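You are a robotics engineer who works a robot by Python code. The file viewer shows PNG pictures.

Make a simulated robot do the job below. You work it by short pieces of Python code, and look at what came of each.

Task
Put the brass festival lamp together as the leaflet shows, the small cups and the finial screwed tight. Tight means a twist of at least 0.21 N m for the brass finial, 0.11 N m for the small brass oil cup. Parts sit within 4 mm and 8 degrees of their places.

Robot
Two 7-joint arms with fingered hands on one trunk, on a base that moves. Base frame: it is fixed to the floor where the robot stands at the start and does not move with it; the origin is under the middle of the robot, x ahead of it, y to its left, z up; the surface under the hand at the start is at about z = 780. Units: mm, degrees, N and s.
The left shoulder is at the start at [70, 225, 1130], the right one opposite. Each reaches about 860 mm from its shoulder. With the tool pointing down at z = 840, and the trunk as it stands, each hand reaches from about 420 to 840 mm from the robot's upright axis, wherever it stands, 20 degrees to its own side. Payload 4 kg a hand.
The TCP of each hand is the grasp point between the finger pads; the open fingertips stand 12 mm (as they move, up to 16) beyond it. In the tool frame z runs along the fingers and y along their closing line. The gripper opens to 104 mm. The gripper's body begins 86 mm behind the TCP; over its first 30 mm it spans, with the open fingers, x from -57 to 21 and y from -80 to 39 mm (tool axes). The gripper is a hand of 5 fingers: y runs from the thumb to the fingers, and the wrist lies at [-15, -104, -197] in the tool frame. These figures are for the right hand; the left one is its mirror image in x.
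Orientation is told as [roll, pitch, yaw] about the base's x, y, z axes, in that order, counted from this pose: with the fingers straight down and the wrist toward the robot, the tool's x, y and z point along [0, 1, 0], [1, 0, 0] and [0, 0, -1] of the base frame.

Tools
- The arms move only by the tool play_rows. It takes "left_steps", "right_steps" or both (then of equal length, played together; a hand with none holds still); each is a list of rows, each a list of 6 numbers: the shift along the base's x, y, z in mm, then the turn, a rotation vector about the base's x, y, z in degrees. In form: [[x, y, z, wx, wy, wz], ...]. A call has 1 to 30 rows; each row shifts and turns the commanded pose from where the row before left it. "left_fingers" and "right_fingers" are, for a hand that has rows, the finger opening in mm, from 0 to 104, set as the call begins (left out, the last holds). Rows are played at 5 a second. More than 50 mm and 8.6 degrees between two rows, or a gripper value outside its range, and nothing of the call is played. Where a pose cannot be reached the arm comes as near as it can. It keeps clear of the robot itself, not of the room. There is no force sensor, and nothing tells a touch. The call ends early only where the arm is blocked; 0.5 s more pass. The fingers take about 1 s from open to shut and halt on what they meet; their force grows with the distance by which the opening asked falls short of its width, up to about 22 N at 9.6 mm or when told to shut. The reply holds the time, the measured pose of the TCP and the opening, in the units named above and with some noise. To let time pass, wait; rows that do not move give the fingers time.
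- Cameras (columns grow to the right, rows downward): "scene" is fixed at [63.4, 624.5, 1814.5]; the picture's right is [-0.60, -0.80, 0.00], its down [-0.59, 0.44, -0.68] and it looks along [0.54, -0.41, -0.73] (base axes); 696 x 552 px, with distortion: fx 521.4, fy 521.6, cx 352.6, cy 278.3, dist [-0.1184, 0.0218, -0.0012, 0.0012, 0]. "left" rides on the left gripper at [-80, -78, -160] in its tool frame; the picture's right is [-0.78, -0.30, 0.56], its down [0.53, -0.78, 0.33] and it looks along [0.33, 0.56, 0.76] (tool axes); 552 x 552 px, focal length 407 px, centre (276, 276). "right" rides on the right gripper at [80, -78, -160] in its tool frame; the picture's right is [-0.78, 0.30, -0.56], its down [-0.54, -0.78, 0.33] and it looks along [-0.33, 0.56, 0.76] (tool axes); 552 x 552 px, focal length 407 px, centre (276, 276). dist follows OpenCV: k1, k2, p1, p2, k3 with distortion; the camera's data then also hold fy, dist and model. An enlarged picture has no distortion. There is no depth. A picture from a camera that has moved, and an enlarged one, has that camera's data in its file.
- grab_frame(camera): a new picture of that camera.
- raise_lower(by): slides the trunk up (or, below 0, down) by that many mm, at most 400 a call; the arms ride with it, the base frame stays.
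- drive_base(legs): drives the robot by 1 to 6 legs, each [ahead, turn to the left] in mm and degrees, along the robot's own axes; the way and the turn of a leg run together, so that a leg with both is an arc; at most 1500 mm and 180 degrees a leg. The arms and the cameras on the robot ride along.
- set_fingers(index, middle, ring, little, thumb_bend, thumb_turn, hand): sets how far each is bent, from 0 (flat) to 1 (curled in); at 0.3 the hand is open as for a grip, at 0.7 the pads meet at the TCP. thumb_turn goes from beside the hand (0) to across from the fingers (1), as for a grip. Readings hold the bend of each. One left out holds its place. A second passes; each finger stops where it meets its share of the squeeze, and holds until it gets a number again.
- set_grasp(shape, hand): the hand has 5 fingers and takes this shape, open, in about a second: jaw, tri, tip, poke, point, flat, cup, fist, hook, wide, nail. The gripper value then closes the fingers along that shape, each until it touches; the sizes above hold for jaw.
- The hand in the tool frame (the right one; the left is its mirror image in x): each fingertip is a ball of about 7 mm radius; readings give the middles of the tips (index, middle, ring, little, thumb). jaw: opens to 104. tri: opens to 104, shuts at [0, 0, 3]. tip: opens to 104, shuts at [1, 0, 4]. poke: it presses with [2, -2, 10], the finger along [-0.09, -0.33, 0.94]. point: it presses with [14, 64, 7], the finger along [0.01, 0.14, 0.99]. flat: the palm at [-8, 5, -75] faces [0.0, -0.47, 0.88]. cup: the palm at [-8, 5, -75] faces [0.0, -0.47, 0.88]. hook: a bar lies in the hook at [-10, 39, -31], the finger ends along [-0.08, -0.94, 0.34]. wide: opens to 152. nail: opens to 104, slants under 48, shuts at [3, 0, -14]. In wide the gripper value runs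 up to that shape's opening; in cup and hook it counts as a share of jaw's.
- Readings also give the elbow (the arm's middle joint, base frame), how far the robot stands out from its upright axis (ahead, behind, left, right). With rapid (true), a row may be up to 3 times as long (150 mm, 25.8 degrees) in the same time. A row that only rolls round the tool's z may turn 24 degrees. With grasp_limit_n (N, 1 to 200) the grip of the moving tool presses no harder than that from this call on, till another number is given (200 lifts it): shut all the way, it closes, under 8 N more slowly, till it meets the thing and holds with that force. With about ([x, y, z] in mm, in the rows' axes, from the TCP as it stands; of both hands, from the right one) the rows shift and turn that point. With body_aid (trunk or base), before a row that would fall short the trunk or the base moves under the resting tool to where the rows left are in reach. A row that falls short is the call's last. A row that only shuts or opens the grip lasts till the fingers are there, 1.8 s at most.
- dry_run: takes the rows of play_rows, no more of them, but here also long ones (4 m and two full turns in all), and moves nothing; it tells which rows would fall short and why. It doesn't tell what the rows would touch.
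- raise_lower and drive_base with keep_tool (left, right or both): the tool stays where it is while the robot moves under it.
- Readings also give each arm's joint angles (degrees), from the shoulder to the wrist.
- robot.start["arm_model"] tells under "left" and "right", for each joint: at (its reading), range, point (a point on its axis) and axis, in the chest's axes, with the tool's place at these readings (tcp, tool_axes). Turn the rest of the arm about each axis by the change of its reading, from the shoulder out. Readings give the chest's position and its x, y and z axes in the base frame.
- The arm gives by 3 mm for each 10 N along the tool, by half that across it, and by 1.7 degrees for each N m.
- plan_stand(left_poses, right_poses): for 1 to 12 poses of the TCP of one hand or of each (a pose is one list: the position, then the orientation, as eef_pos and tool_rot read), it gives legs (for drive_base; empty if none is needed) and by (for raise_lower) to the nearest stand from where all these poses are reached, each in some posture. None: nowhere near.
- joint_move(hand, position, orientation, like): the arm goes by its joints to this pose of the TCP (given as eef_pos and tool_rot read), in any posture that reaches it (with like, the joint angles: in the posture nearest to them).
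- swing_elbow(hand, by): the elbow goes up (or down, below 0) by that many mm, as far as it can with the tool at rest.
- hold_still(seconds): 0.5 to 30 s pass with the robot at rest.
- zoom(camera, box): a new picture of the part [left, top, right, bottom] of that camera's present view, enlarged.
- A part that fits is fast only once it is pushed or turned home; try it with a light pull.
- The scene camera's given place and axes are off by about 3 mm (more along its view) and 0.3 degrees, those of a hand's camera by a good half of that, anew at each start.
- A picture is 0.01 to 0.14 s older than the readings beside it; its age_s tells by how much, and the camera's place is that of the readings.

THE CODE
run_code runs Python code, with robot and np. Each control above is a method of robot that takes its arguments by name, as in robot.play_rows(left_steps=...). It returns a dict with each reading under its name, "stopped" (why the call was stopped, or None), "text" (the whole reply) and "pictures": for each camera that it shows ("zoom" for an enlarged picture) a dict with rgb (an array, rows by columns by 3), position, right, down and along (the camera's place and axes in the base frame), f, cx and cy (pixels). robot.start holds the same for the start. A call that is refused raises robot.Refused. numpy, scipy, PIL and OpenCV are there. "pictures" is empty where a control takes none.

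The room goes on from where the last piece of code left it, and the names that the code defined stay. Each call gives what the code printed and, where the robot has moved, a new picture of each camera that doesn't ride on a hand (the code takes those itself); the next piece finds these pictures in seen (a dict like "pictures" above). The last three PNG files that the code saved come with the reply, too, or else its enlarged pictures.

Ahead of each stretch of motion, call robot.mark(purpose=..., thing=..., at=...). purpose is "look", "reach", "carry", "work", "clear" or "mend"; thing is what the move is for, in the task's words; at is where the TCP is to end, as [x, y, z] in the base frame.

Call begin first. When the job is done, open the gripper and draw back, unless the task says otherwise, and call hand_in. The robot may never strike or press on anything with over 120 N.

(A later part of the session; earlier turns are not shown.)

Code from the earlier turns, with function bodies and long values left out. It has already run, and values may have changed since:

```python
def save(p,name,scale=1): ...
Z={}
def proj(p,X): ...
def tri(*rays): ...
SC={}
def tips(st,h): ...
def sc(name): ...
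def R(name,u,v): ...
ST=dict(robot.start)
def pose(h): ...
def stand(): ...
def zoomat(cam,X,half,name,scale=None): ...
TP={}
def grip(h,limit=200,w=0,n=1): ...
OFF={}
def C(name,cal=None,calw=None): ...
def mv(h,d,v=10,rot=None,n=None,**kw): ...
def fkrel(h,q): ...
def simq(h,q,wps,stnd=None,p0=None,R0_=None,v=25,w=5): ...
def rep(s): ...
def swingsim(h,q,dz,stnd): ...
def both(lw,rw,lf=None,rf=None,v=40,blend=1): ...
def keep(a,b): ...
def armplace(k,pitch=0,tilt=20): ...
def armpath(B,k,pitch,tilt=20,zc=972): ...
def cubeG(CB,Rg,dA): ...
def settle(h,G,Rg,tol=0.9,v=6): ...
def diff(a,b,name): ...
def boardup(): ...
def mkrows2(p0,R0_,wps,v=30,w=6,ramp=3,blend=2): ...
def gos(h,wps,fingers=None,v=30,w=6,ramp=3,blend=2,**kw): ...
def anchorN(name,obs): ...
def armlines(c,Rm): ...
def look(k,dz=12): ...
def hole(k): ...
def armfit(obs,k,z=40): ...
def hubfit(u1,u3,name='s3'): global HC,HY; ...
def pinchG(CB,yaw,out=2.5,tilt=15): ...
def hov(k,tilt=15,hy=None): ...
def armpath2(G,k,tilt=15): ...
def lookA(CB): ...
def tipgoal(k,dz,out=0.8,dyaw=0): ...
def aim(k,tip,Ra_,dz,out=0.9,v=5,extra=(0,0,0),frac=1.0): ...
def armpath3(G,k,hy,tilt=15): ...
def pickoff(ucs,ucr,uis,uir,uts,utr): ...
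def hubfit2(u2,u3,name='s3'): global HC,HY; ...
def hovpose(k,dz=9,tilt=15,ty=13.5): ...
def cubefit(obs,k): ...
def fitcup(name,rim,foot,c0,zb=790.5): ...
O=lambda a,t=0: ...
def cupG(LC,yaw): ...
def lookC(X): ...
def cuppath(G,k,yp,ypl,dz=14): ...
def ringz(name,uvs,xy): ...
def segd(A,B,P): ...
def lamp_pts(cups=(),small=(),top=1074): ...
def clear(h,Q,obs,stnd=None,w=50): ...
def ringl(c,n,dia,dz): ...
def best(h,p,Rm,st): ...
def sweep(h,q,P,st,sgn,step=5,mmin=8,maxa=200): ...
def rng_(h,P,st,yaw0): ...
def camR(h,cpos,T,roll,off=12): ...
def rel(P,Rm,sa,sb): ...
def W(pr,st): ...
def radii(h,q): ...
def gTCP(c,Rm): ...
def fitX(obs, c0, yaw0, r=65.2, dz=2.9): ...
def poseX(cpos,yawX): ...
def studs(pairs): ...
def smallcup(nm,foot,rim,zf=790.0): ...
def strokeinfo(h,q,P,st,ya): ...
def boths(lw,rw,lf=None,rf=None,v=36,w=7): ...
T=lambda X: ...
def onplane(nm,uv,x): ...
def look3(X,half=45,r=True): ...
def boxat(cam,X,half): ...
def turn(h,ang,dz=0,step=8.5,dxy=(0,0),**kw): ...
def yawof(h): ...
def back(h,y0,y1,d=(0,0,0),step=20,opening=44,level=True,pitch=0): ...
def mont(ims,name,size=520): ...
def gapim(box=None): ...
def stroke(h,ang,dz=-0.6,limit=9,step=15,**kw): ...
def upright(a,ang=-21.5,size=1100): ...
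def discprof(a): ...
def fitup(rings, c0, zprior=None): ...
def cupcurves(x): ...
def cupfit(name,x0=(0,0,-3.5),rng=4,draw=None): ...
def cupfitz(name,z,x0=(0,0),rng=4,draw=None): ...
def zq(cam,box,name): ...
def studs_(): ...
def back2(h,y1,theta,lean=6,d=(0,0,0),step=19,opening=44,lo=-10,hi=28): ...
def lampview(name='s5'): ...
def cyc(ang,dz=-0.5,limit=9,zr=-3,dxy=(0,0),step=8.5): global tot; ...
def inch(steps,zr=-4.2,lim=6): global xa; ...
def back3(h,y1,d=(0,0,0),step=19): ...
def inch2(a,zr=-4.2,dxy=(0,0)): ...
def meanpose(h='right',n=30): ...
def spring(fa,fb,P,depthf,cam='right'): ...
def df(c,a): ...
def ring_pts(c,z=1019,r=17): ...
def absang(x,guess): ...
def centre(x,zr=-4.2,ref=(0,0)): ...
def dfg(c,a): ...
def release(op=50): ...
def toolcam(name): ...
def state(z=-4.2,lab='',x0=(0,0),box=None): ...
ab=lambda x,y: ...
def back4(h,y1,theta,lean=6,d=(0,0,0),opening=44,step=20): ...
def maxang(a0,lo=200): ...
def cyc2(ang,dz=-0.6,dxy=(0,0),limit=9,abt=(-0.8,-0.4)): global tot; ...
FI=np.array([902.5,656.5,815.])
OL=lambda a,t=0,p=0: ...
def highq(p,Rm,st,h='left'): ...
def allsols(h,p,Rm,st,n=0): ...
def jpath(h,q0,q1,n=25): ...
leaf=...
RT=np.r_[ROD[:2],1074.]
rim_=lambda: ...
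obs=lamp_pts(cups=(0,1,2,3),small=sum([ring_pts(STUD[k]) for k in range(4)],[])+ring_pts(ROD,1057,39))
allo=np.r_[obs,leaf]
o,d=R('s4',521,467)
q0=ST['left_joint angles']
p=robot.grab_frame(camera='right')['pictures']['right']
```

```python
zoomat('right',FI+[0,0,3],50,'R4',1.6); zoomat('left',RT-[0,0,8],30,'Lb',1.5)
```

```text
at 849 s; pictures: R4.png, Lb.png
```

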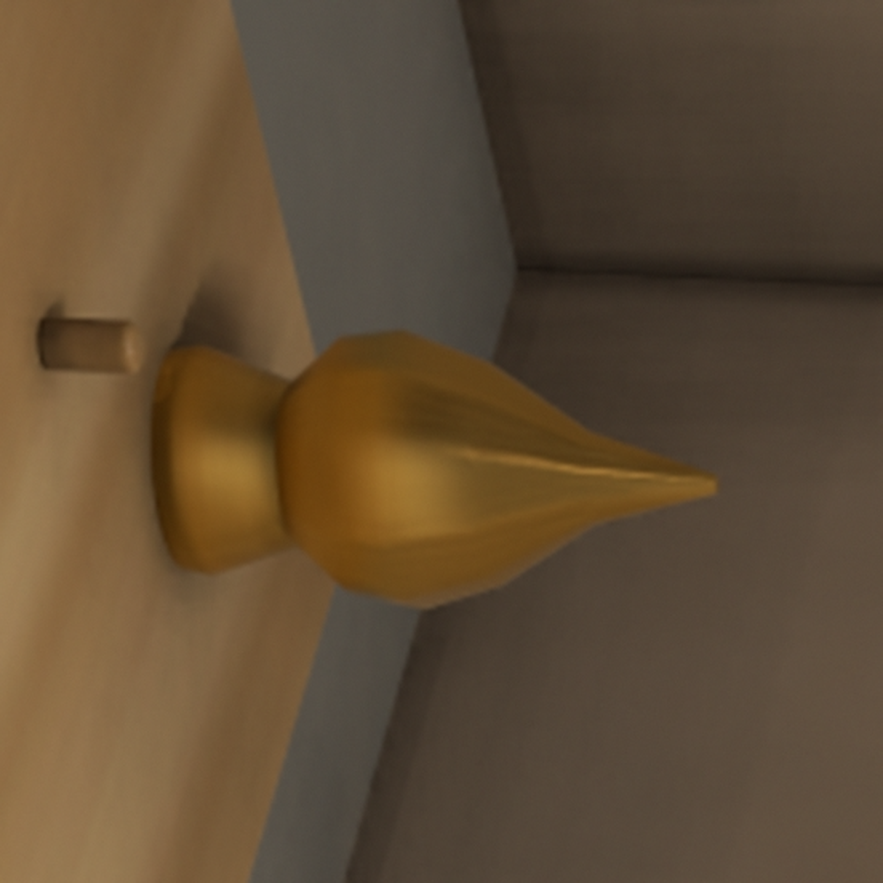

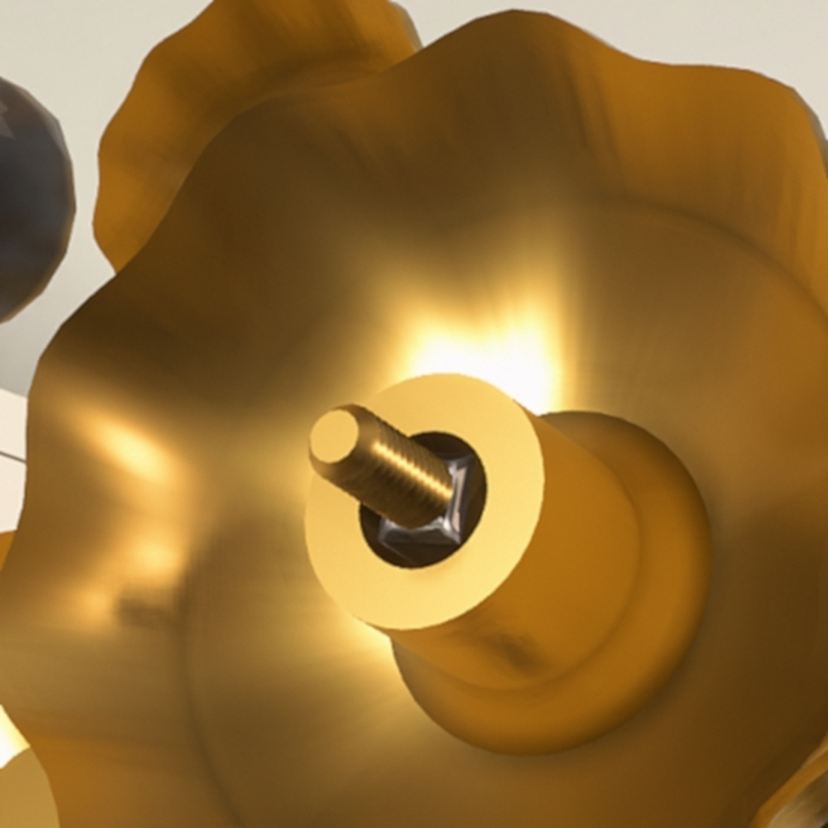

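```python
print('tip',tri(R('s4',378,217),R('R4',716,485)))
print('foot',tri(R('s4',521,467),R('R4',192,460)))
def rz(name,uv,axy):
    o,d=R(name,*uv); dh=d[:2]/np.linalg.norm(d[:2]); t=((np.array(axy)-o[:2])@dh)/np.linalg.norm(d[:2]); p=o+d*t; n=np.array([-dh[1],dh[0]]); return round(float((p[:2]-axy)@n),1),round(float(p[2]),1)
for nm,uv in dict(tip=(716,485),f1=(185,346),f2=(205,573),n1=(292,379),n2=(297,546),a1=(340,339),a2=(350,590),b1=(402,331),b2=(426,609),c1=(497,365),c2=(508,583),d1=(585,427),d2=(590,526),fb=(153,440)).items():
    print(nm,rz('R4',uv,FI[:2]))
print(tri(R('Lb',335,436),R('s5',452,355)),tri(R('Lb',335,436),R('Rb',492,458)),tri(R('Lb',335,436),R('Rb',492,458),R('s5',452,355)))
print(tri(R('Lb',424,501),R('s5',435,432),R('Rb',313,446)))
```

```text
tip (array([900.47, 654.39, 850.52]), [0.51, 0.51])
foot (array([900.59, 655.01, 791.45]), [0.81, 0.81])
tip (0.0, 850.2)
f1 (12.3, 791.0)
f2 (-12.2, 792.3)
n1 (9.3, 802.9)
n2 (-8.8, 802.8)
a1 (13.9, 808.4)
a2 (-13.3, 808.6)
b1 (15.1, 815.4)
b2 (-15.0, 817.1)
c1 (11.9, 825.9)
c2 (-11.7, 826.5)
d1 (5.7, 835.6)
d2 (-5.1, 835.9)
fb (2.0, 787.0)
(array([ 581.46, -112.27, 1074.81]), [0.01, 0.01]) (array([ 583.61, -114.03, 1073.35]), [1.56, 1.56]) (array([ 583.15, -114.09, 1073.31]), [1.44, 1.73, 0.52])
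(array([ 582.83, -113.72, 1060.39]), [1.64, 0.49, 1.74])
at 849 s; pictures: none, as the robot has not moved
```

```python
for uv in [(0,190),(345,0)]:
    o,d=R('s4',*uv); print((o+d*(780-o[2])/d[2]).round())
for uv in [(517,268),(345,880),(460,0)]:
    o,d=R('R4',*uv); print((o+d*(780-o[2])/d[2]).round())
FI=np.array([900.6,655,816.])
wps=[((620,220,1160),OL(-15)),((830,570,990),OL(25)),((897,651,895),OL(30)),((900.6,655,872),OL(30))]
s=simq('left',ST['left_joint angles'],wps+[((900.6,655,816),OL(30))]); print(rep(s)); print(clear('left',s['Q'],np.r_[allo,leaf]))
p0,R0=pose('left'); rows=mkrows2(p0,R0,wps,45,6,3,2); print(len(rows)); print(robot.dry_run(left_steps=rows+[[0,0,-28,0,0,0]]*2)['text'])
```

```text
[998. 698. 780.]
[1000.  647.  780.]
[992. 827. 780.]
[1000.  708.  780.]
[952. 826. 780.]
q [ 69.  76. -95.  35.  92. -37.  27.] margins [ 61.  46.  52.  18.  72.   6. 104.] err 0 minJ6 37 el_end [ 519.  529. 1106.] ymax 609 zmin 1106
{'mid': (103, 0), 'index': (104, 0), 'rest': (131, 0), 'thumb': (133, 0), 'index2': (137, 1)}
23
every row is in reach
left fingertips at the last pose, as now bent (base frame): [[952.0, 674.0, 812.0], [944.0, 691.0, 812.0], [882.0, 674.0, 872.0], [876.0, 683.0, 878.0], [852.0, 627.0, 813.0]]
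at 849 s; pictures: scene
```

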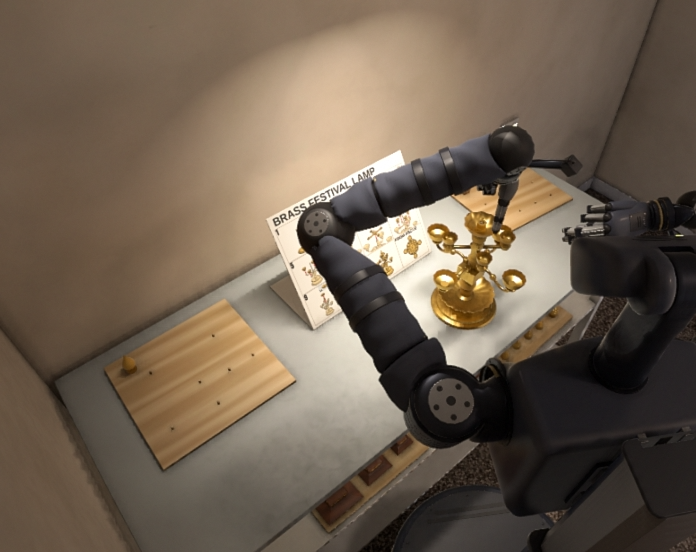

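```python
robot.mark(purpose='reach',thing='brass finial',at=[900.6,655,816])
gos('left',wps,fingers=52,v=45,w=6)
print(stand()); print(tips(ST,'left').round(1))
zoomat('scene',FI+[0,0,20],60,'s4',1.3); zoomat('right',FI+[0,0,25],70,'R4',1.6); zoomat('left',FI+[0,0,15],50,'L4',1.6)
```

```text
left t 854.3 [902.2, 656.2, 872.3] [0.2, -0.1, 29.9] w 51.4 q [76.6, 80.3, -91.6, 41.0, 82.5, -44.7, 28.8] el [505.7, 544.4, 1126.0]
(np.float64(104.0), np.float64(149.2), np.float64(-30.604114975291935), np.float64(1145.1))
[[935.1 666.  868.5]
 [926.3 680.5 868.7]
 [883.5 673.7 928.8]
 [877.4 683.4 935. ]
 [872.4 639.6 868.9]]
at 854 s; pictures: scene, s4.png, R4.png, L4.png
```

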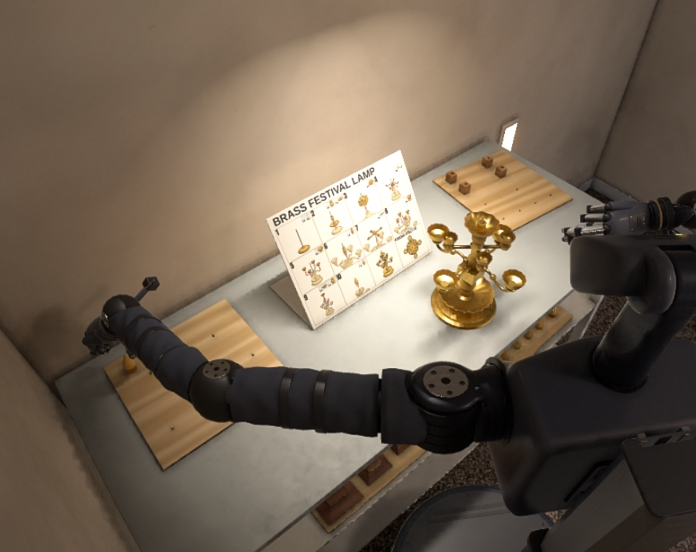

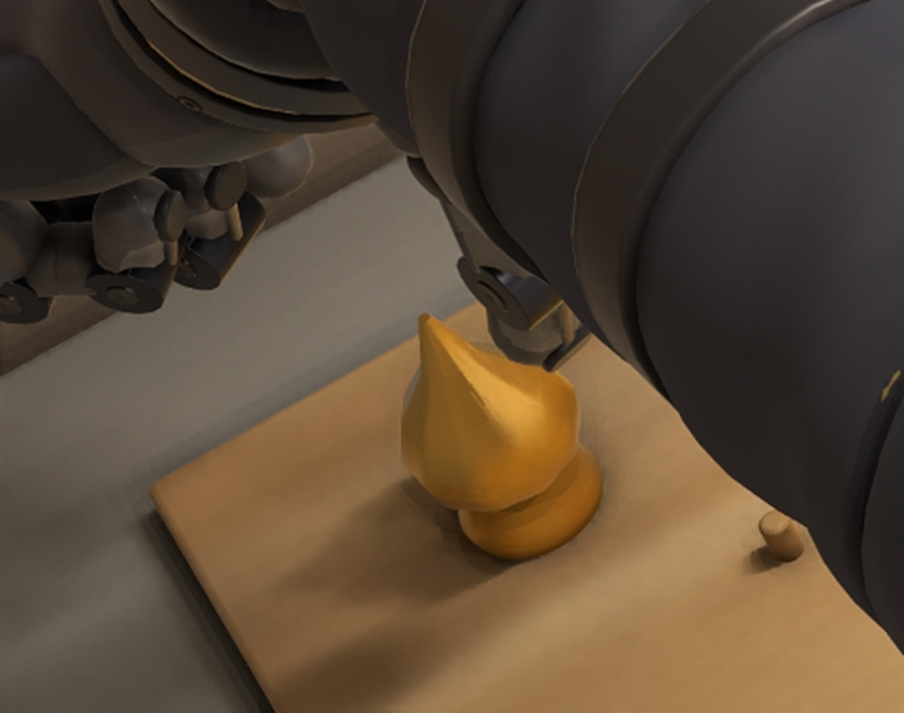

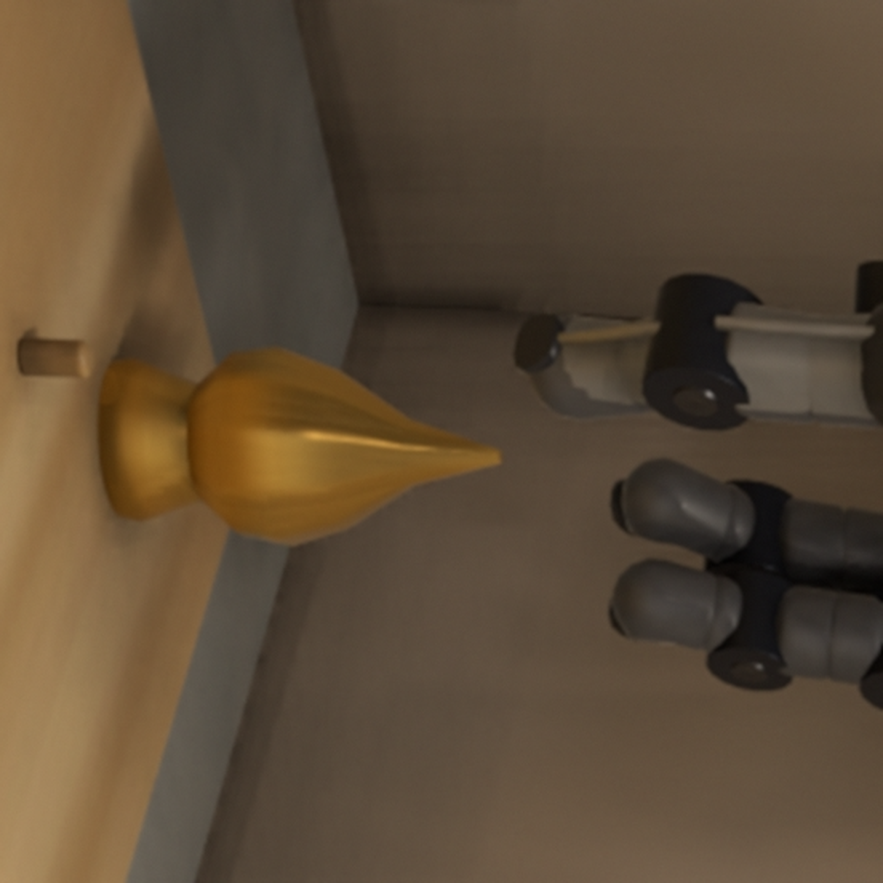

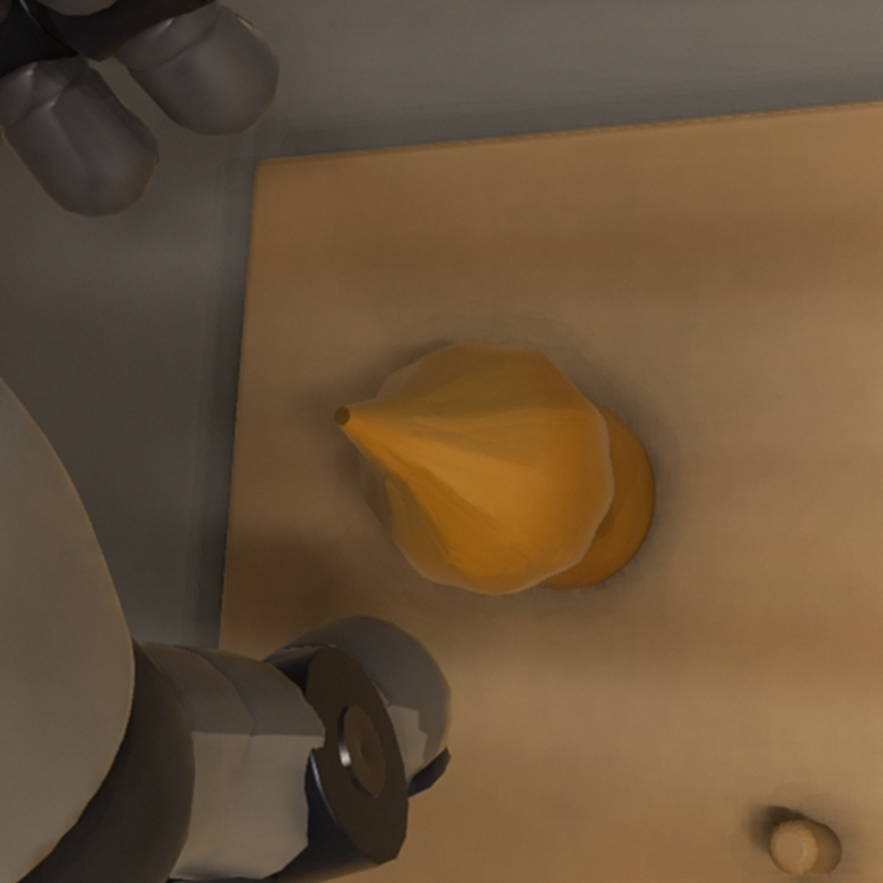

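```python
OFF.pop('L4',None); OFF.pop('s4',None); OFF.pop('R4',None)
print('tip L+R',tri(R('L4',342,415),R('R4',500,457)),'L+s',tri(R('L4',342,415),R('s4',425,317)),'s+R',tri(R('s4',425,317),R('R4',500,457)))
for nm,uv,z in (('tip',(342,415),850),('bulb',(487,467),816),('foot',(560,492),791)):
    o,d=R('L4',*uv); print(nm,(o+d*(z-o[2])/d[2]).round(1))
print('index',tri(R('L4',222,78),R('R4',652,600)),'mid',tri(R('L4',98,157),R('R4',660,500)))
T=tips(ST,'left')
for i in (0,1,4): print(i,T[i].round(1),(proj(C('R4'),T[i])*sc('R4')).round(),(proj(C('L4'),T[i])*sc('L4')).round())
print(pose('left')[0], ST['left_fingertips'])
pts=np.array([(465,343),(540,349),(605,415),(613,490),(578,562),(497,594),(422,577),(368,505),(360,440),(390,375)])
for uv in pts:
    o,d=R('L4',*uv); p=(o+d*(816-o[2])/d[2]); print(p.round(1))
```

```text
tip L+R (array([901.12, 654.77, 851.06]), [0.14, 0.14]) L+s (array([901.33, 655.73, 848.58]), [0.41, 0.41]) s+R (array([900.34, 655.09, 850.57]), [0.89, 0.89])
tip [901.4 655.3 850. ]
bulb [901.  654.7 816. ]
foot [901.4 656.3 791. ]
index (array([933.2 , 663.01, 869.2 ]), [0.21, 0.21]) mid (array([924.95, 678.29, 869.12]), [0.32, 0.32])
0 [935.1 666.  868.5] [652. 600.] [203.  66.]
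1 [926.3 680.5 868.7] [660. 501.] [ 84. 149.]
4 [872.4 639.6 868.9] [570. 363.] [356. 712.]
[902.2 656.2 872.3] [[-7.9, 33.4, 3.8], [9.0, 33.0, 3.7], [24.7, -7.4, -56.4], [36.2, -7.8, -62.6], [0.4, -34.1, 3.3]]
[915.8 658.9 816. ]
[915.3 648.9 816. ]
[907.8 640.2 816. ]
[899.4 638.7 816. ]
[891.1 642.4 816. ]
[886.6 652.1 816. ]
[887.6 662.  816. ]
[895.5 670.3 816. ]
[903.3 672.3 816. ]
[911.5 669.  816. ]
at 854 s; pictures: none, as the robot has not moved
```

```python
P,_=pose('left'); mv('left',np.array([901.2,655.2,818.3])-P,v=14,fingers=46)
print(tips(ST,'left').round(1))
zoomat('right',FI+[0,0,10],55,'R4',1.6); zoomat('left',FI+[0,0,5],45,'L4',1.6)
```

```text
left t 855.7 [899.8, 654.2, 818.7] [0.2, -0.1, 30.0] w 45.9 q [67.4, 76.8, -92.2, 36.8, 89.0, -37.2, 28.7] el [515.2, 534.8, 1113.3]
[[929.9 662.6 814.8]
 [921.4 676.8 815.4]
 [880.8 673.  873.2]
 [874.6 682.1 879.3]
 [872.4 638.9 815.4]]
at 856 s; pictures: scene, R4.png, L4.png
```

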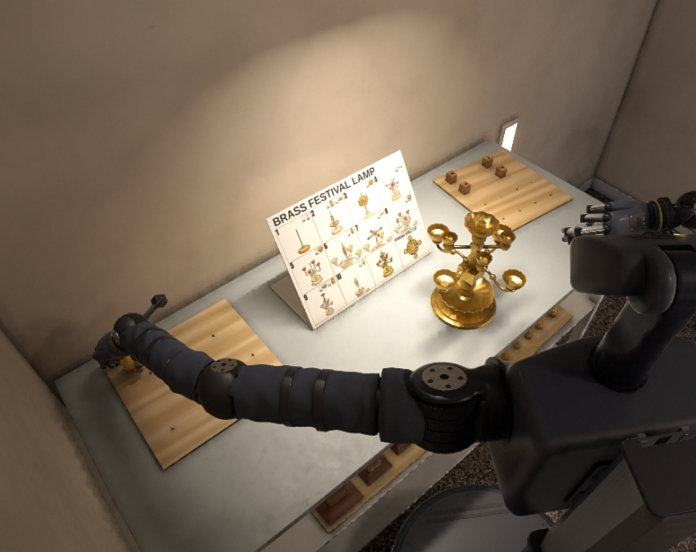

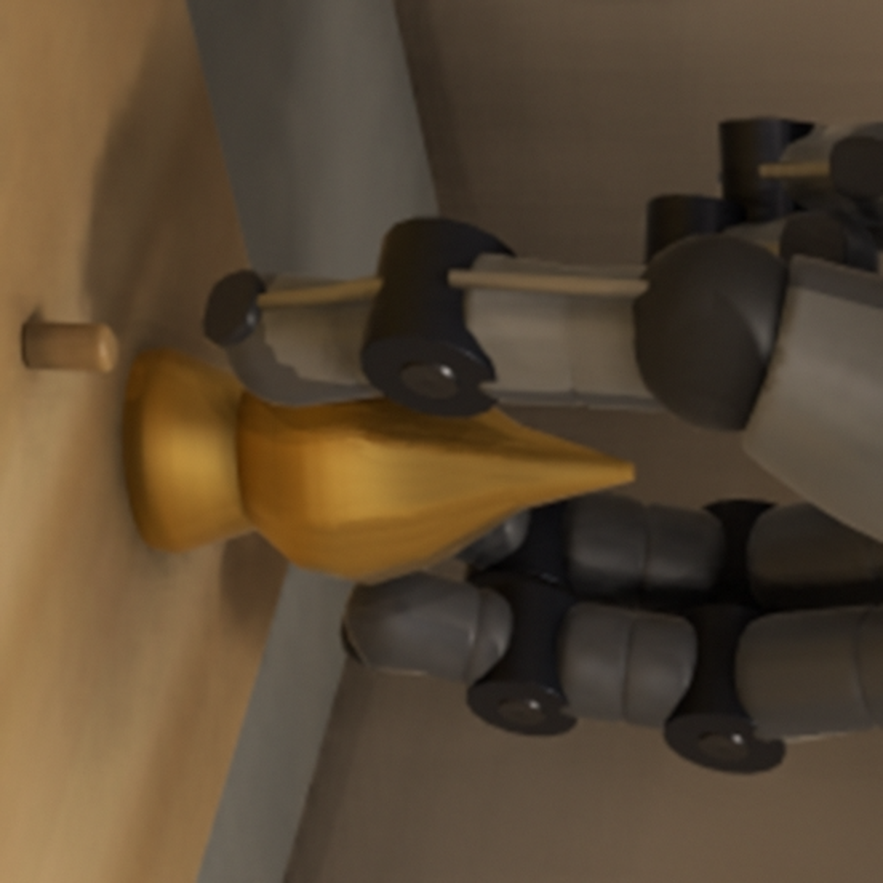

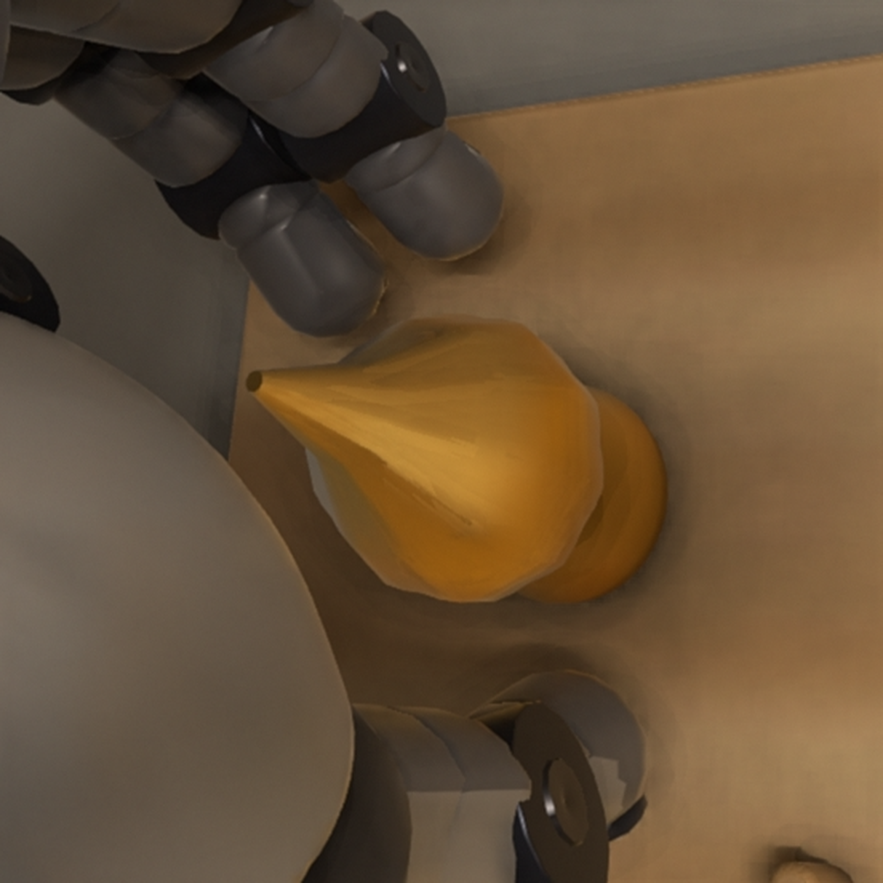

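```python
P,Rm=pose('left')
for nm,uv,z in (('tip',(254,381),850.3),('bulb',(456,460),816),('foot',(572,494),791)):
    o,d=R('L4',*uv); X=(o+d*(z-o[2])/d[2]); print(nm,X.round(1),((X-P)@Rm).round(1))
X,e=tri(R('L4',254,381),R('R4',634,472)); print(X,e,((X-P)@Rm).round(1))
T=tips(ST,'left')
for i in (0,1,4): print(i,T[i].round(1),(proj(C('R4'),T[i])*sc('R4')).round(),(proj(C('L4'),T[i])*sc('L4')).round())
print(C('L4')['position'], P+Rm@np.array([-80,-78,-160.]))
```

```text
tip [900.8 653.8 850.3] [ -0.7   0.7 -31.6]
bulb [900.2 654.1 816. ] [-0.3  0.3  2.7]
foot [901.1 654.5 791. ] [-0.5  1.2 27.7]
[900.4  653.28 851.26] [0.28, 0.28] [ -1.    0.1 -32.6]
0 [929.9 662.6 814.8] [397. 615.] [431. 193.]
1 [921.4 676.8 815.4] [411. 492.] [315. 269.]
4 [872.4 638.9 815.4] [279. 333.] [558. 762.]
[873.19 547.12 976.91] [872.29 545.3  978.28]
at 856 s; pictures: none, as the robot has not moved
```

```python
grip('left',limit=8)
zoomat('right',FI+[0,0,10],55,'R4',1.6); zoomat('left',FI+[0,0,5],45,'L4',1.6)
```

```text
left t 857.4 [900.0, 654.6, 818.6] [0.2, -0.1, 30.0] w 23.2 q [67.3, 76.7, -92.2, 36.5, 89.2, -37.2, 28.5] el [517.6, 535.0, 1108.8]
[[-8.5, 18.4, 3.7], [9.0, 17.6, 4.1], [25.2, -7.4, -58.2], [36.2, -7.7, -64.7], [0.1, -21.1, 3.0]] [0.61, 0.61, 0.97, 0.98, 0.6, 1.0]
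at 857 s; pictures: scene, R4.png, L4.png
```

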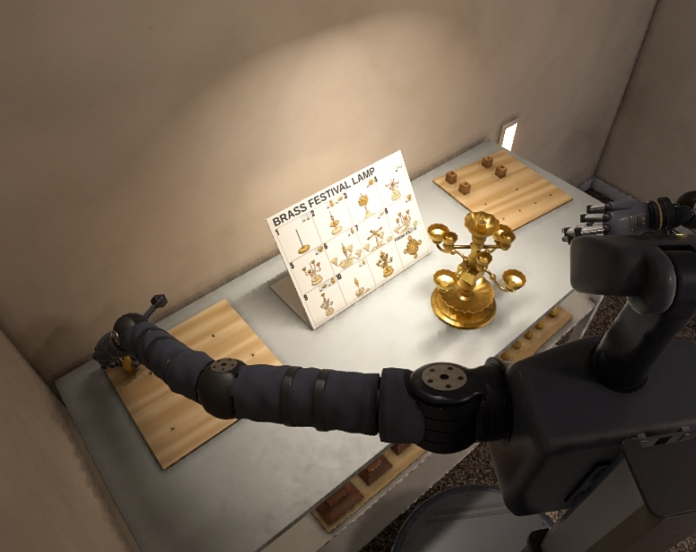

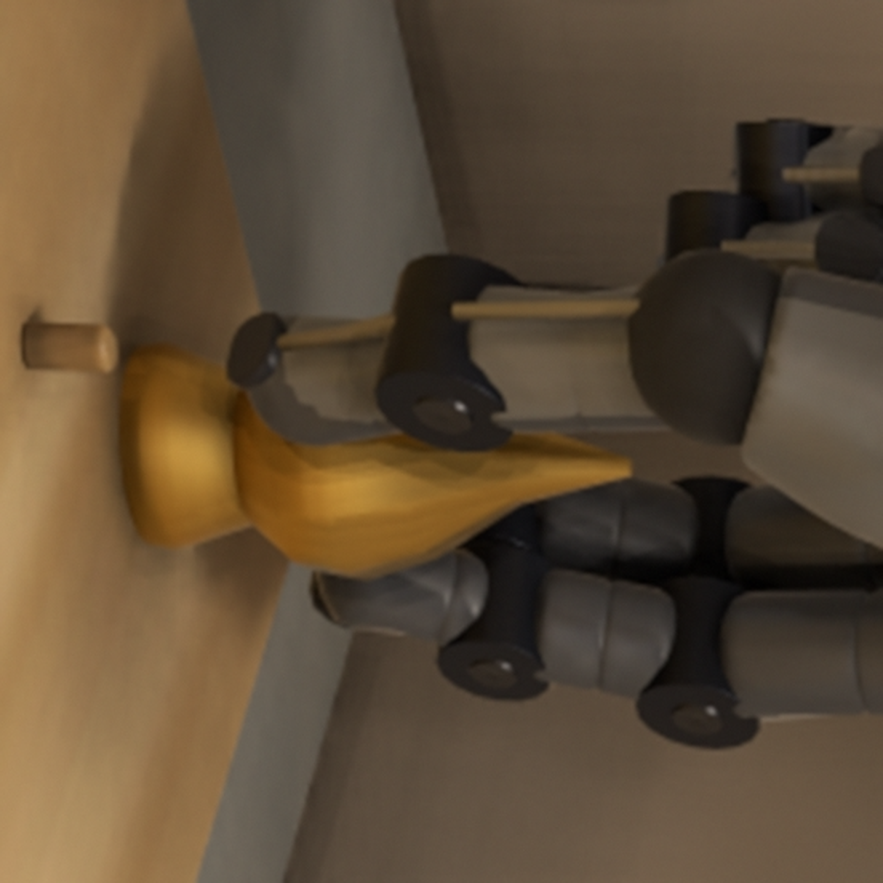

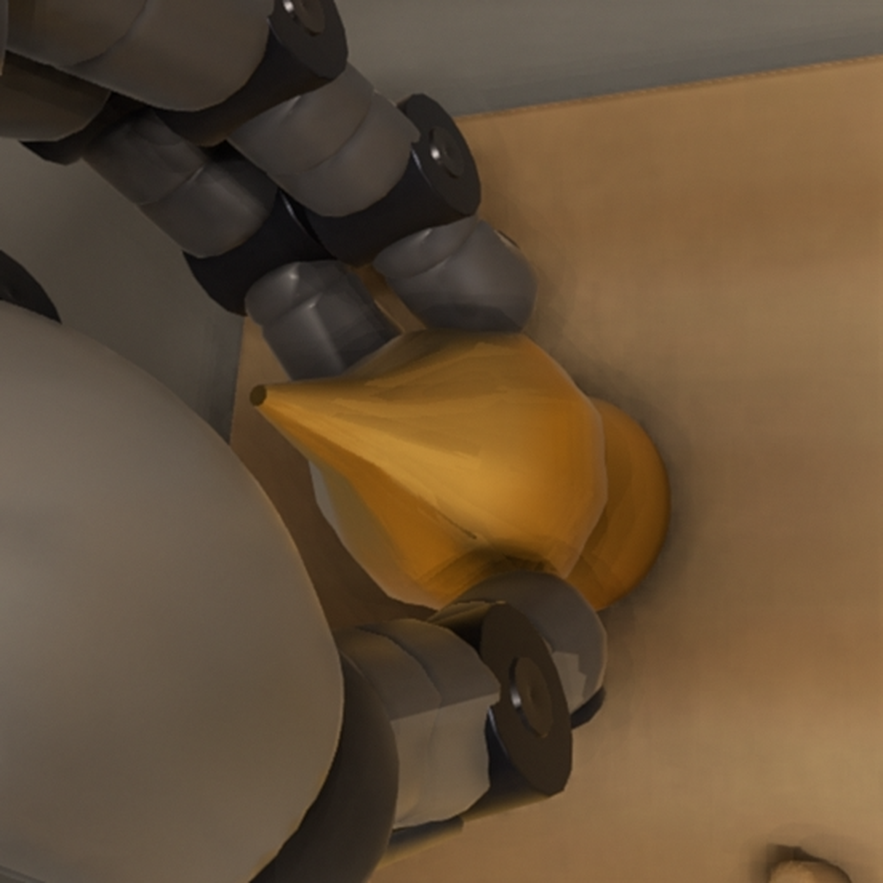

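```python
P,Rm=pose('left'); TIPT=None
o,d=R('L4',258,395); X=(o+d*(850.3-o[2])/d[2]); print('tip in tool',((X-P)@Rm).round(1))
o,d=R('L4',574,505); X=(o+d*(791-o[2])/d[2]); print('foot in tool',((X-P)@Rm).round(1))
Z['Lf0']=Z['L4']; SC['Lf0']=SC['L4']; TP['Lf0']=TP['L4']
for ye in (20,30,40):
    wps=[(P+[0,0,45],None),((850,580,980),OL(28)),((660,230,1150),OL(20)),((590,-80,1150),OL(ye)),((582.5,-113.5,1116),OL(ye))]
    s=simq('left',ST['left_joint angles'],wps); print(ye,rep(s)); print(clear('left',s['Q'],np.r_[allo,leaf]))
    q=s['q']
    for y in range(ye,-200,-20):
        s2=simq('left',q,[((582.5,-113.5,1092),OL(y))]); q=s2['q']; print('  ',y,rep(s2))
```

```text
tip in tool [ -1.1  -1.2 -31.7]
foot in tool [-0.8 -0.7 27.6]
20 q [ 104.    5.  -78.   81.   67. -125.  114.] margins [ 63.  28.  55.  24.  75. -16.  58.] err 0 minJ6 37 el_end [ 559.  153. 1229.] ymax 599 zmin 1118
{'thumb': (34, 40), 'index': (38, 40), 'mid': (38, 40), 'rest': (82, 40), 'index2': (87, 40)}
   20 q [ 102.    6.  -79.   83.   67. -124.  116.] margins [ 66.  28.  68.  61.  97. -10.  56.] err 0 minJ6 124 el_end [ 563.  155. 1216.] ymax 155 zmin 1216
   0 q [ 102.   12.  -79.   92.   65. -114.  101.] margins [68. 29. 68. 52. 97. -9. 56.] err 0 minJ6 114 el_end [ 578.  186. 1215.] ymax 186 zmin 1215
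   -20 q [ 101.   18.  -77.   98.   65. -103.   84.] margins [68. 35. 68. 46. 99.  1. 71.] err 0 minJ6 103 el_end [ 591.  219. 1209.] ymax 219 zmin 1209
   -40 q [ 98.  23. -75. 101.  67. -92.  65.] margins [69. 41. 70. 43. 97. 12. 88.] err 0 minJ6 92 el_end [ 600.  248. 1196.] ymax 248 zmin 1196
   -60 q [ 96.  27. -71. 100.  73. -83.  43.] margins [ 72.  46.  72.  43.  91.  23. 107.] err 0 minJ6 83 el_end [ 605.  269. 1181.] ymax 269 zmin 1181
   -80 q [ 93.  28. -68.  96.  83. -78.  18.] margins [ 74.  50.  76.  44.  81.  32. 129.] err 0 minJ6 78 el_end [ 607.  276. 1167.] ymax 276 zmin 1167
   -100 q [ 90.  27. -65.  88.  94. -79.  -7.] margins [ 77.  50.  79.  48.  70.  36. 154.] err 0 minJ6 77 el_end [ 607.  267. 1156.] ymax 276 zmin 1156
   -120 q [ 89.  23. -62.  79. 104. -86. -31.] margins [ 80.  46.  82.  56.  60.  29. 141.] err 0 minJ6 79 el_end [ 603.  244. 1151.] ymax 264 zmin 1151
   -140 q [ 90.  17. -61.  67. 110. -96. -53.] margins [ 80.  40.  85.  65.  54.  19. 119.] err 0 minJ6 86 el_end [ 595.  211. 1155.] ymax 238 zmin 1151
   -160 q [  92.   10.  -61.   54.  113. -108.  -73.] margins [78. 33. 86. 52. 51.  7. 99.] err 0 minJ6 96 el_end [ 580.  173. 1166.] ymax 204 zmin 1156
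   -180 q [  95.    2.  -63.   41.  112. -120.  -95.] margins [75. 25. 84. 39. 51. -5. 77.] err 0 minJ6 108 el_end [ 557.  133. 1184.] ymax 165 zmin 1169
30 q [ 104.    2.  -78.   75.   69. -129.  121.] margins [ 63.  25.  55.  24.  75. -19.  51.] err 0 minJ6 37 el_end [ 551.  139. 1230.] ymax 599 zmin 1118
{'thumb': (34, 40), 'index': (38, 40), 'mid': (38, 40), 'rest': (82, 40), 'index2': (87, 40)}
   30 q [ 102.    3.  -79.   78.   68. -128.  123.] margins [ 66.  25.  68.  66.  95. -14.  49.] err 0 minJ6 128 el_end [ 555.  141. 1215.] ymax 141 zmin 1215
   10 q [ 102.    9.  -80.   88.   66. -119.  109.] margins [ 68.  26.  67.  56.  96. -13.  49.] err 0 minJ6 119 el_end [ 571.  171. 1218.] ymax 171 zmin 1216
   -10 q [ 102.   15.  -79.   95.   65. -109.   93.] margins [68. 32. 67. 49. 98. -4. 63.] err 0 minJ6 109 el_end [ 585.  203. 1214.] ymax 203 zmin 1214
   -30 q [100.  21. -76. 100.  66. -98.  75.] margins [68. 38. 68. 44. 98.  6. 79.] err 0 minJ6 98 el_end [ 596.  235. 1205.] ymax 235 zmin 1205
   -50 q [ 97.  26. -73. 101.  70. -87.  55.] margins [70. 44. 71. 43. 94. 17. 97.] err 0 minJ6 87 el_end [ 603.  261. 1190.] ymax 261 zmin 1190
   -70 q [ 95.  28. -70.  98.  78. -79.  31.] margins [ 73.  49.  74.  43.  86.  28. 117.] err 0 minJ6 79 el_end [ 606.  275. 1176.] ymax 275 zmin 1176
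   -90 q [ 92.  28. -67.  93.  89. -77.   6.] margins [ 75.  51.  77.  46.  75.  36. 141.] err 0 minJ6 77 el_end [ 607.  274. 1162.] ymax 277 zmin 1162
   -110 q [ 90.  25. -64.  84. 100. -81. -19.] margins [ 78.  48.  80.  51.  64.  34. 153.] err 0 minJ6 77 el_end [ 605.  258. 1154.] ymax 272 zmin 1154
   -130 q [ 90.  20. -62.  73. 108. -90. -42.] margins [ 80.  43.  83.  60.  56.  25. 130.] err 0 minJ6 81 el_end [ 600.  229. 1153.] ymax 253 zmin 1152
   -150 q [  91.   13.  -61.   61.  112. -102.  -63.] margins [ 79.  36.  85.  59.  52.  13. 109.] err 0 minJ6 90 el_end [ 588.  193. 1160.] ymax 222 zmin 1153
   -170 q [  94.    6.  -62.   47.  113. -114.  -84.] margins [76. 29. 85. 45. 51.  1. 88.] err 0 minJ6 102 el_end [ 570.  153. 1175.] ymax 185 zmin 1163
   -190 q [  97.   -3.  -65.   33.  111. -126. -107.] margins [ 73.  20.  82.  31.  51. -11.  65.] err 0 minJ6 114 el_end [ 542.  113. 1193.] ymax 143 zmin 1179
40 q [ 104.   -0.  -79.   70.   70. -132.  129.] margins [ 63.  23.  55.  24.  75. -22.  43.] err 0 minJ6 37 el_end [ 542.  126. 1229.] ymax 599 zmin 1118
{'thumb': (34, 40), 'index': (38, 40), 'mid': (38, 40), 'rest': (82, 40), 'index2': (87, 40)}
   40 q [ 101.    0.  -79.   72.   70. -131.  131.] margins [ 66.  23.  68.  68.  94. -17.  41.] err 0 minJ6 131 el_end [ 547.  127. 1214.] ymax 127 zmin 1214
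   20 q [ 102.    6.  -80.   83.   68. -123.  116.] margins [ 68.  23.  67.  61.  94. -16.  41.] err 0 minJ6 123 el_end [ 563.  156. 1219.] ymax 156 zmin 1216
   0 q [ 102.   12.  -80.   92.   66. -114.  101.] margins [68. 29. 67. 52. 96. -8. 56.] err 0 minJ6 114 el_end [ 578.  187. 1219.] ymax 187 zmin 1219
   -20 q [ 101.   18.  -78.   98.   65. -103.   84.] margins [68. 35. 67. 46. 98.  1. 71.] err 0 minJ6 103 el_end [ 590.  220. 1212.] ymax 220 zmin 1212
   -40 q [ 99.  23. -75. 101.  67. -92.  65.] margins [69. 41. 69. 43. 97. 12. 88.] err 0 minJ6 92 el_end [ 600.  249. 1199.] ymax 249 zmin 1199
   -60 q [ 96.  27. -72. 100.  74. -82.  43.] margins [ 71.  46.  72.  43.  90.  23. 107.] err 0 minJ6 82 el_end [ 605.  270. 1184.] ymax 270 zmin 1184
   -80 q [ 93.  29. -69.  96.  84. -77.  19.] margins [ 74.  50.  75.  44.  80.  33. 129.] err 0 minJ6 77 el_end [ 607.  277. 1170.] ymax 277 zmin 1170
   -100 q [ 91.  27. -65.  88.  95. -78.  -7.] margins [ 77.  50.  78.  48.  69.  37. 153.] err 0 minJ6 77 el_end [ 607.  268. 1158.] ymax 277 zmin 1158
   -120 q [ 90.  23. -63.  79. 104. -85. -31.] margins [ 79.  46.  82.  56.  60.  30. 141.] err 0 minJ6 78 el_end [ 603.  245. 1153.] ymax 265 zmin 1153
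   -140 q [ 90.  17. -62.  67. 111. -96. -53.] margins [ 80.  40.  84.  65.  53.  19. 119.] err 0 minJ6 85 el_end [ 595.  212. 1156.] ymax 239 zmin 1153
   -160 q [  92.   10.  -62.   54.  113. -108.  -73.] margins [78. 33. 85. 52. 51.  7. 99.] err 0 minJ6 96 el_end [ 580.  174. 1167.] ymax 205 zmin 1158
   -180 q [  95.    2.  -64.   41.  113. -120.  -95.] margins [75. 25. 83. 39. 50. -5. 77.] err 0 minJ6 108 el_end [ 557.  133. 1184.] ymax 166 zmin 1170
at 857 s; pictures: none, as the robot has not moved
```

```python
robot.mark(purpose='carry',thing='brass finial',at=[582.5,-113.5,1116])
mv('left',[0,0,40],v=9)
P,Rm=pose('left')
zoomat('right',P+[0,0,0],55,'R4',1.6); zoomat('left',P+[0,0,2],45,'L4',1.6)
```

```text
left t 859.1 [901.0, 654.9, 859.1] [0.2, -0.1, 30.0] w 23.4 q [72.9, 80.0, -90.1, 41.1, 82.9, -42.9, 29.8] el [504.9, 543.8, 1122.3]
at 859 s; pictures: scene, R4.png, L4.png
```

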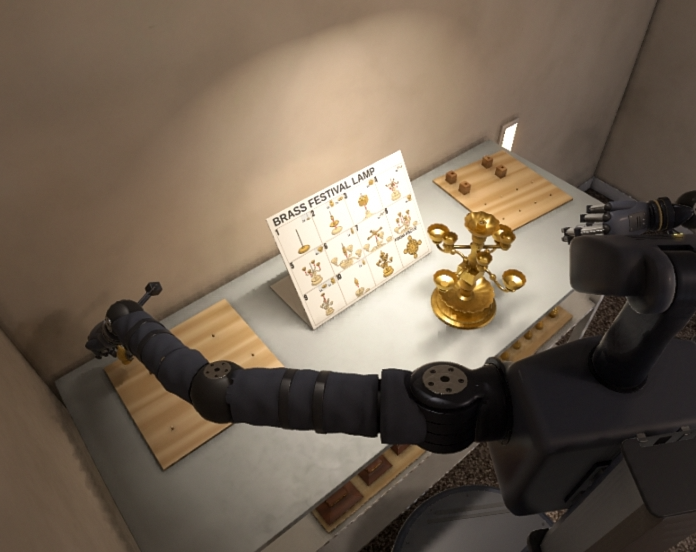

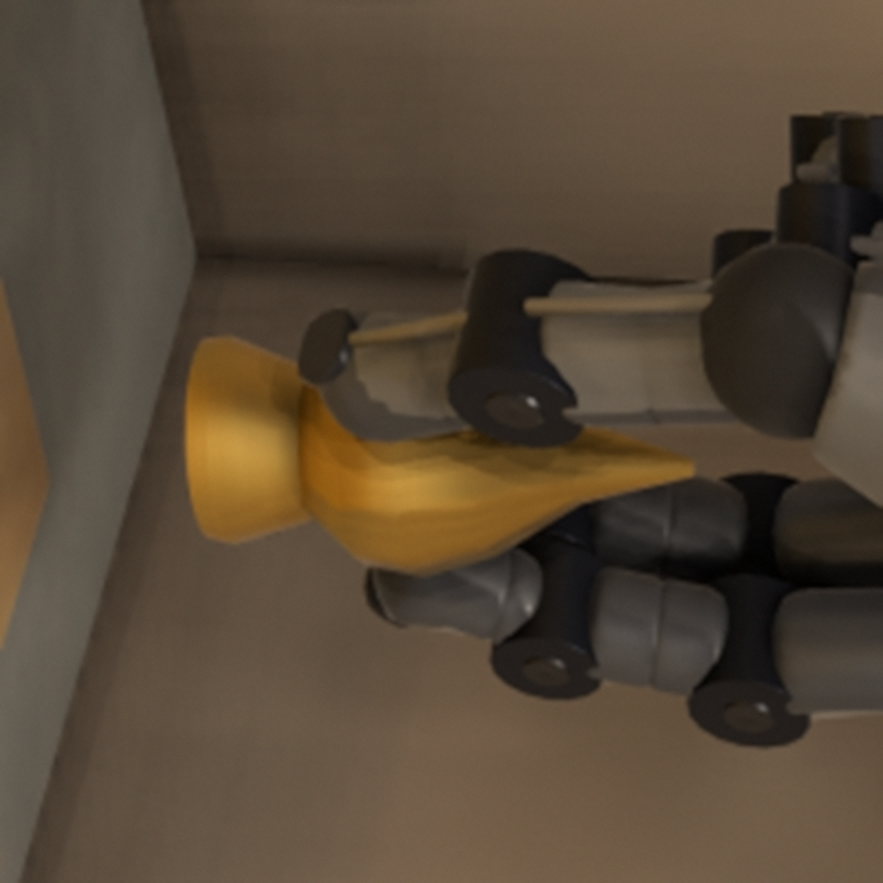

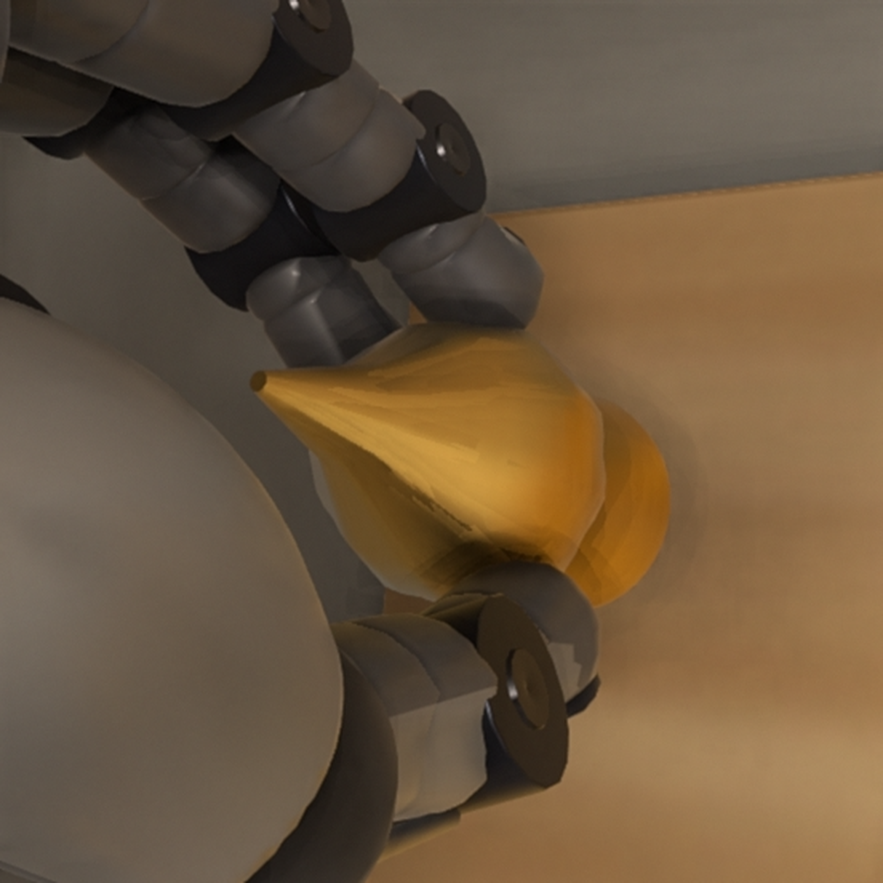

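```python
wps=[((850,580,985),OL(25)),((660,230,1150),OL(5)),((590,-80,1150),OL(-8)),((582.8,-113.8,1116),OL(-8))]
s=simq('left',ST['left_joint angles'],wps); print(rep(s)); print(clear('left',s['Q'],np.r_[allo,leaf]))
gos('left',wps,v=40,w=6)
print(stand())
look3(RT+[0,0,25],55)
```

```text
q [ 103.   13.  -76.   92.   65. -112.   92.] margins [64. 36. 57. 23. 81. -4. 80.] err 0 minJ6 43 el_end [ 580.  196. 1222.] ymax 603 zmin 1132
{'thumb': (34, 39), 'index': (38, 39), 'mid': (39, 39), 'rest': (82, 39), 'index2': (87, 39)}
left t 865.6 [582.8, -113.2, 1115.6] [-0.2, 0.4, -8.0] w 22.3 q [118.4, 15.0, -94.7, 93.0, 81.1, -96.9, 97.1] el [559.0, 216.0, 1299.3]
(np.float64(105.9), np.float64(147.5), np.float64(-30.604114975291935), np.float64(1143.3))
at 866 s; pictures: scene, s5.png, Lb.png, Rb.png
```

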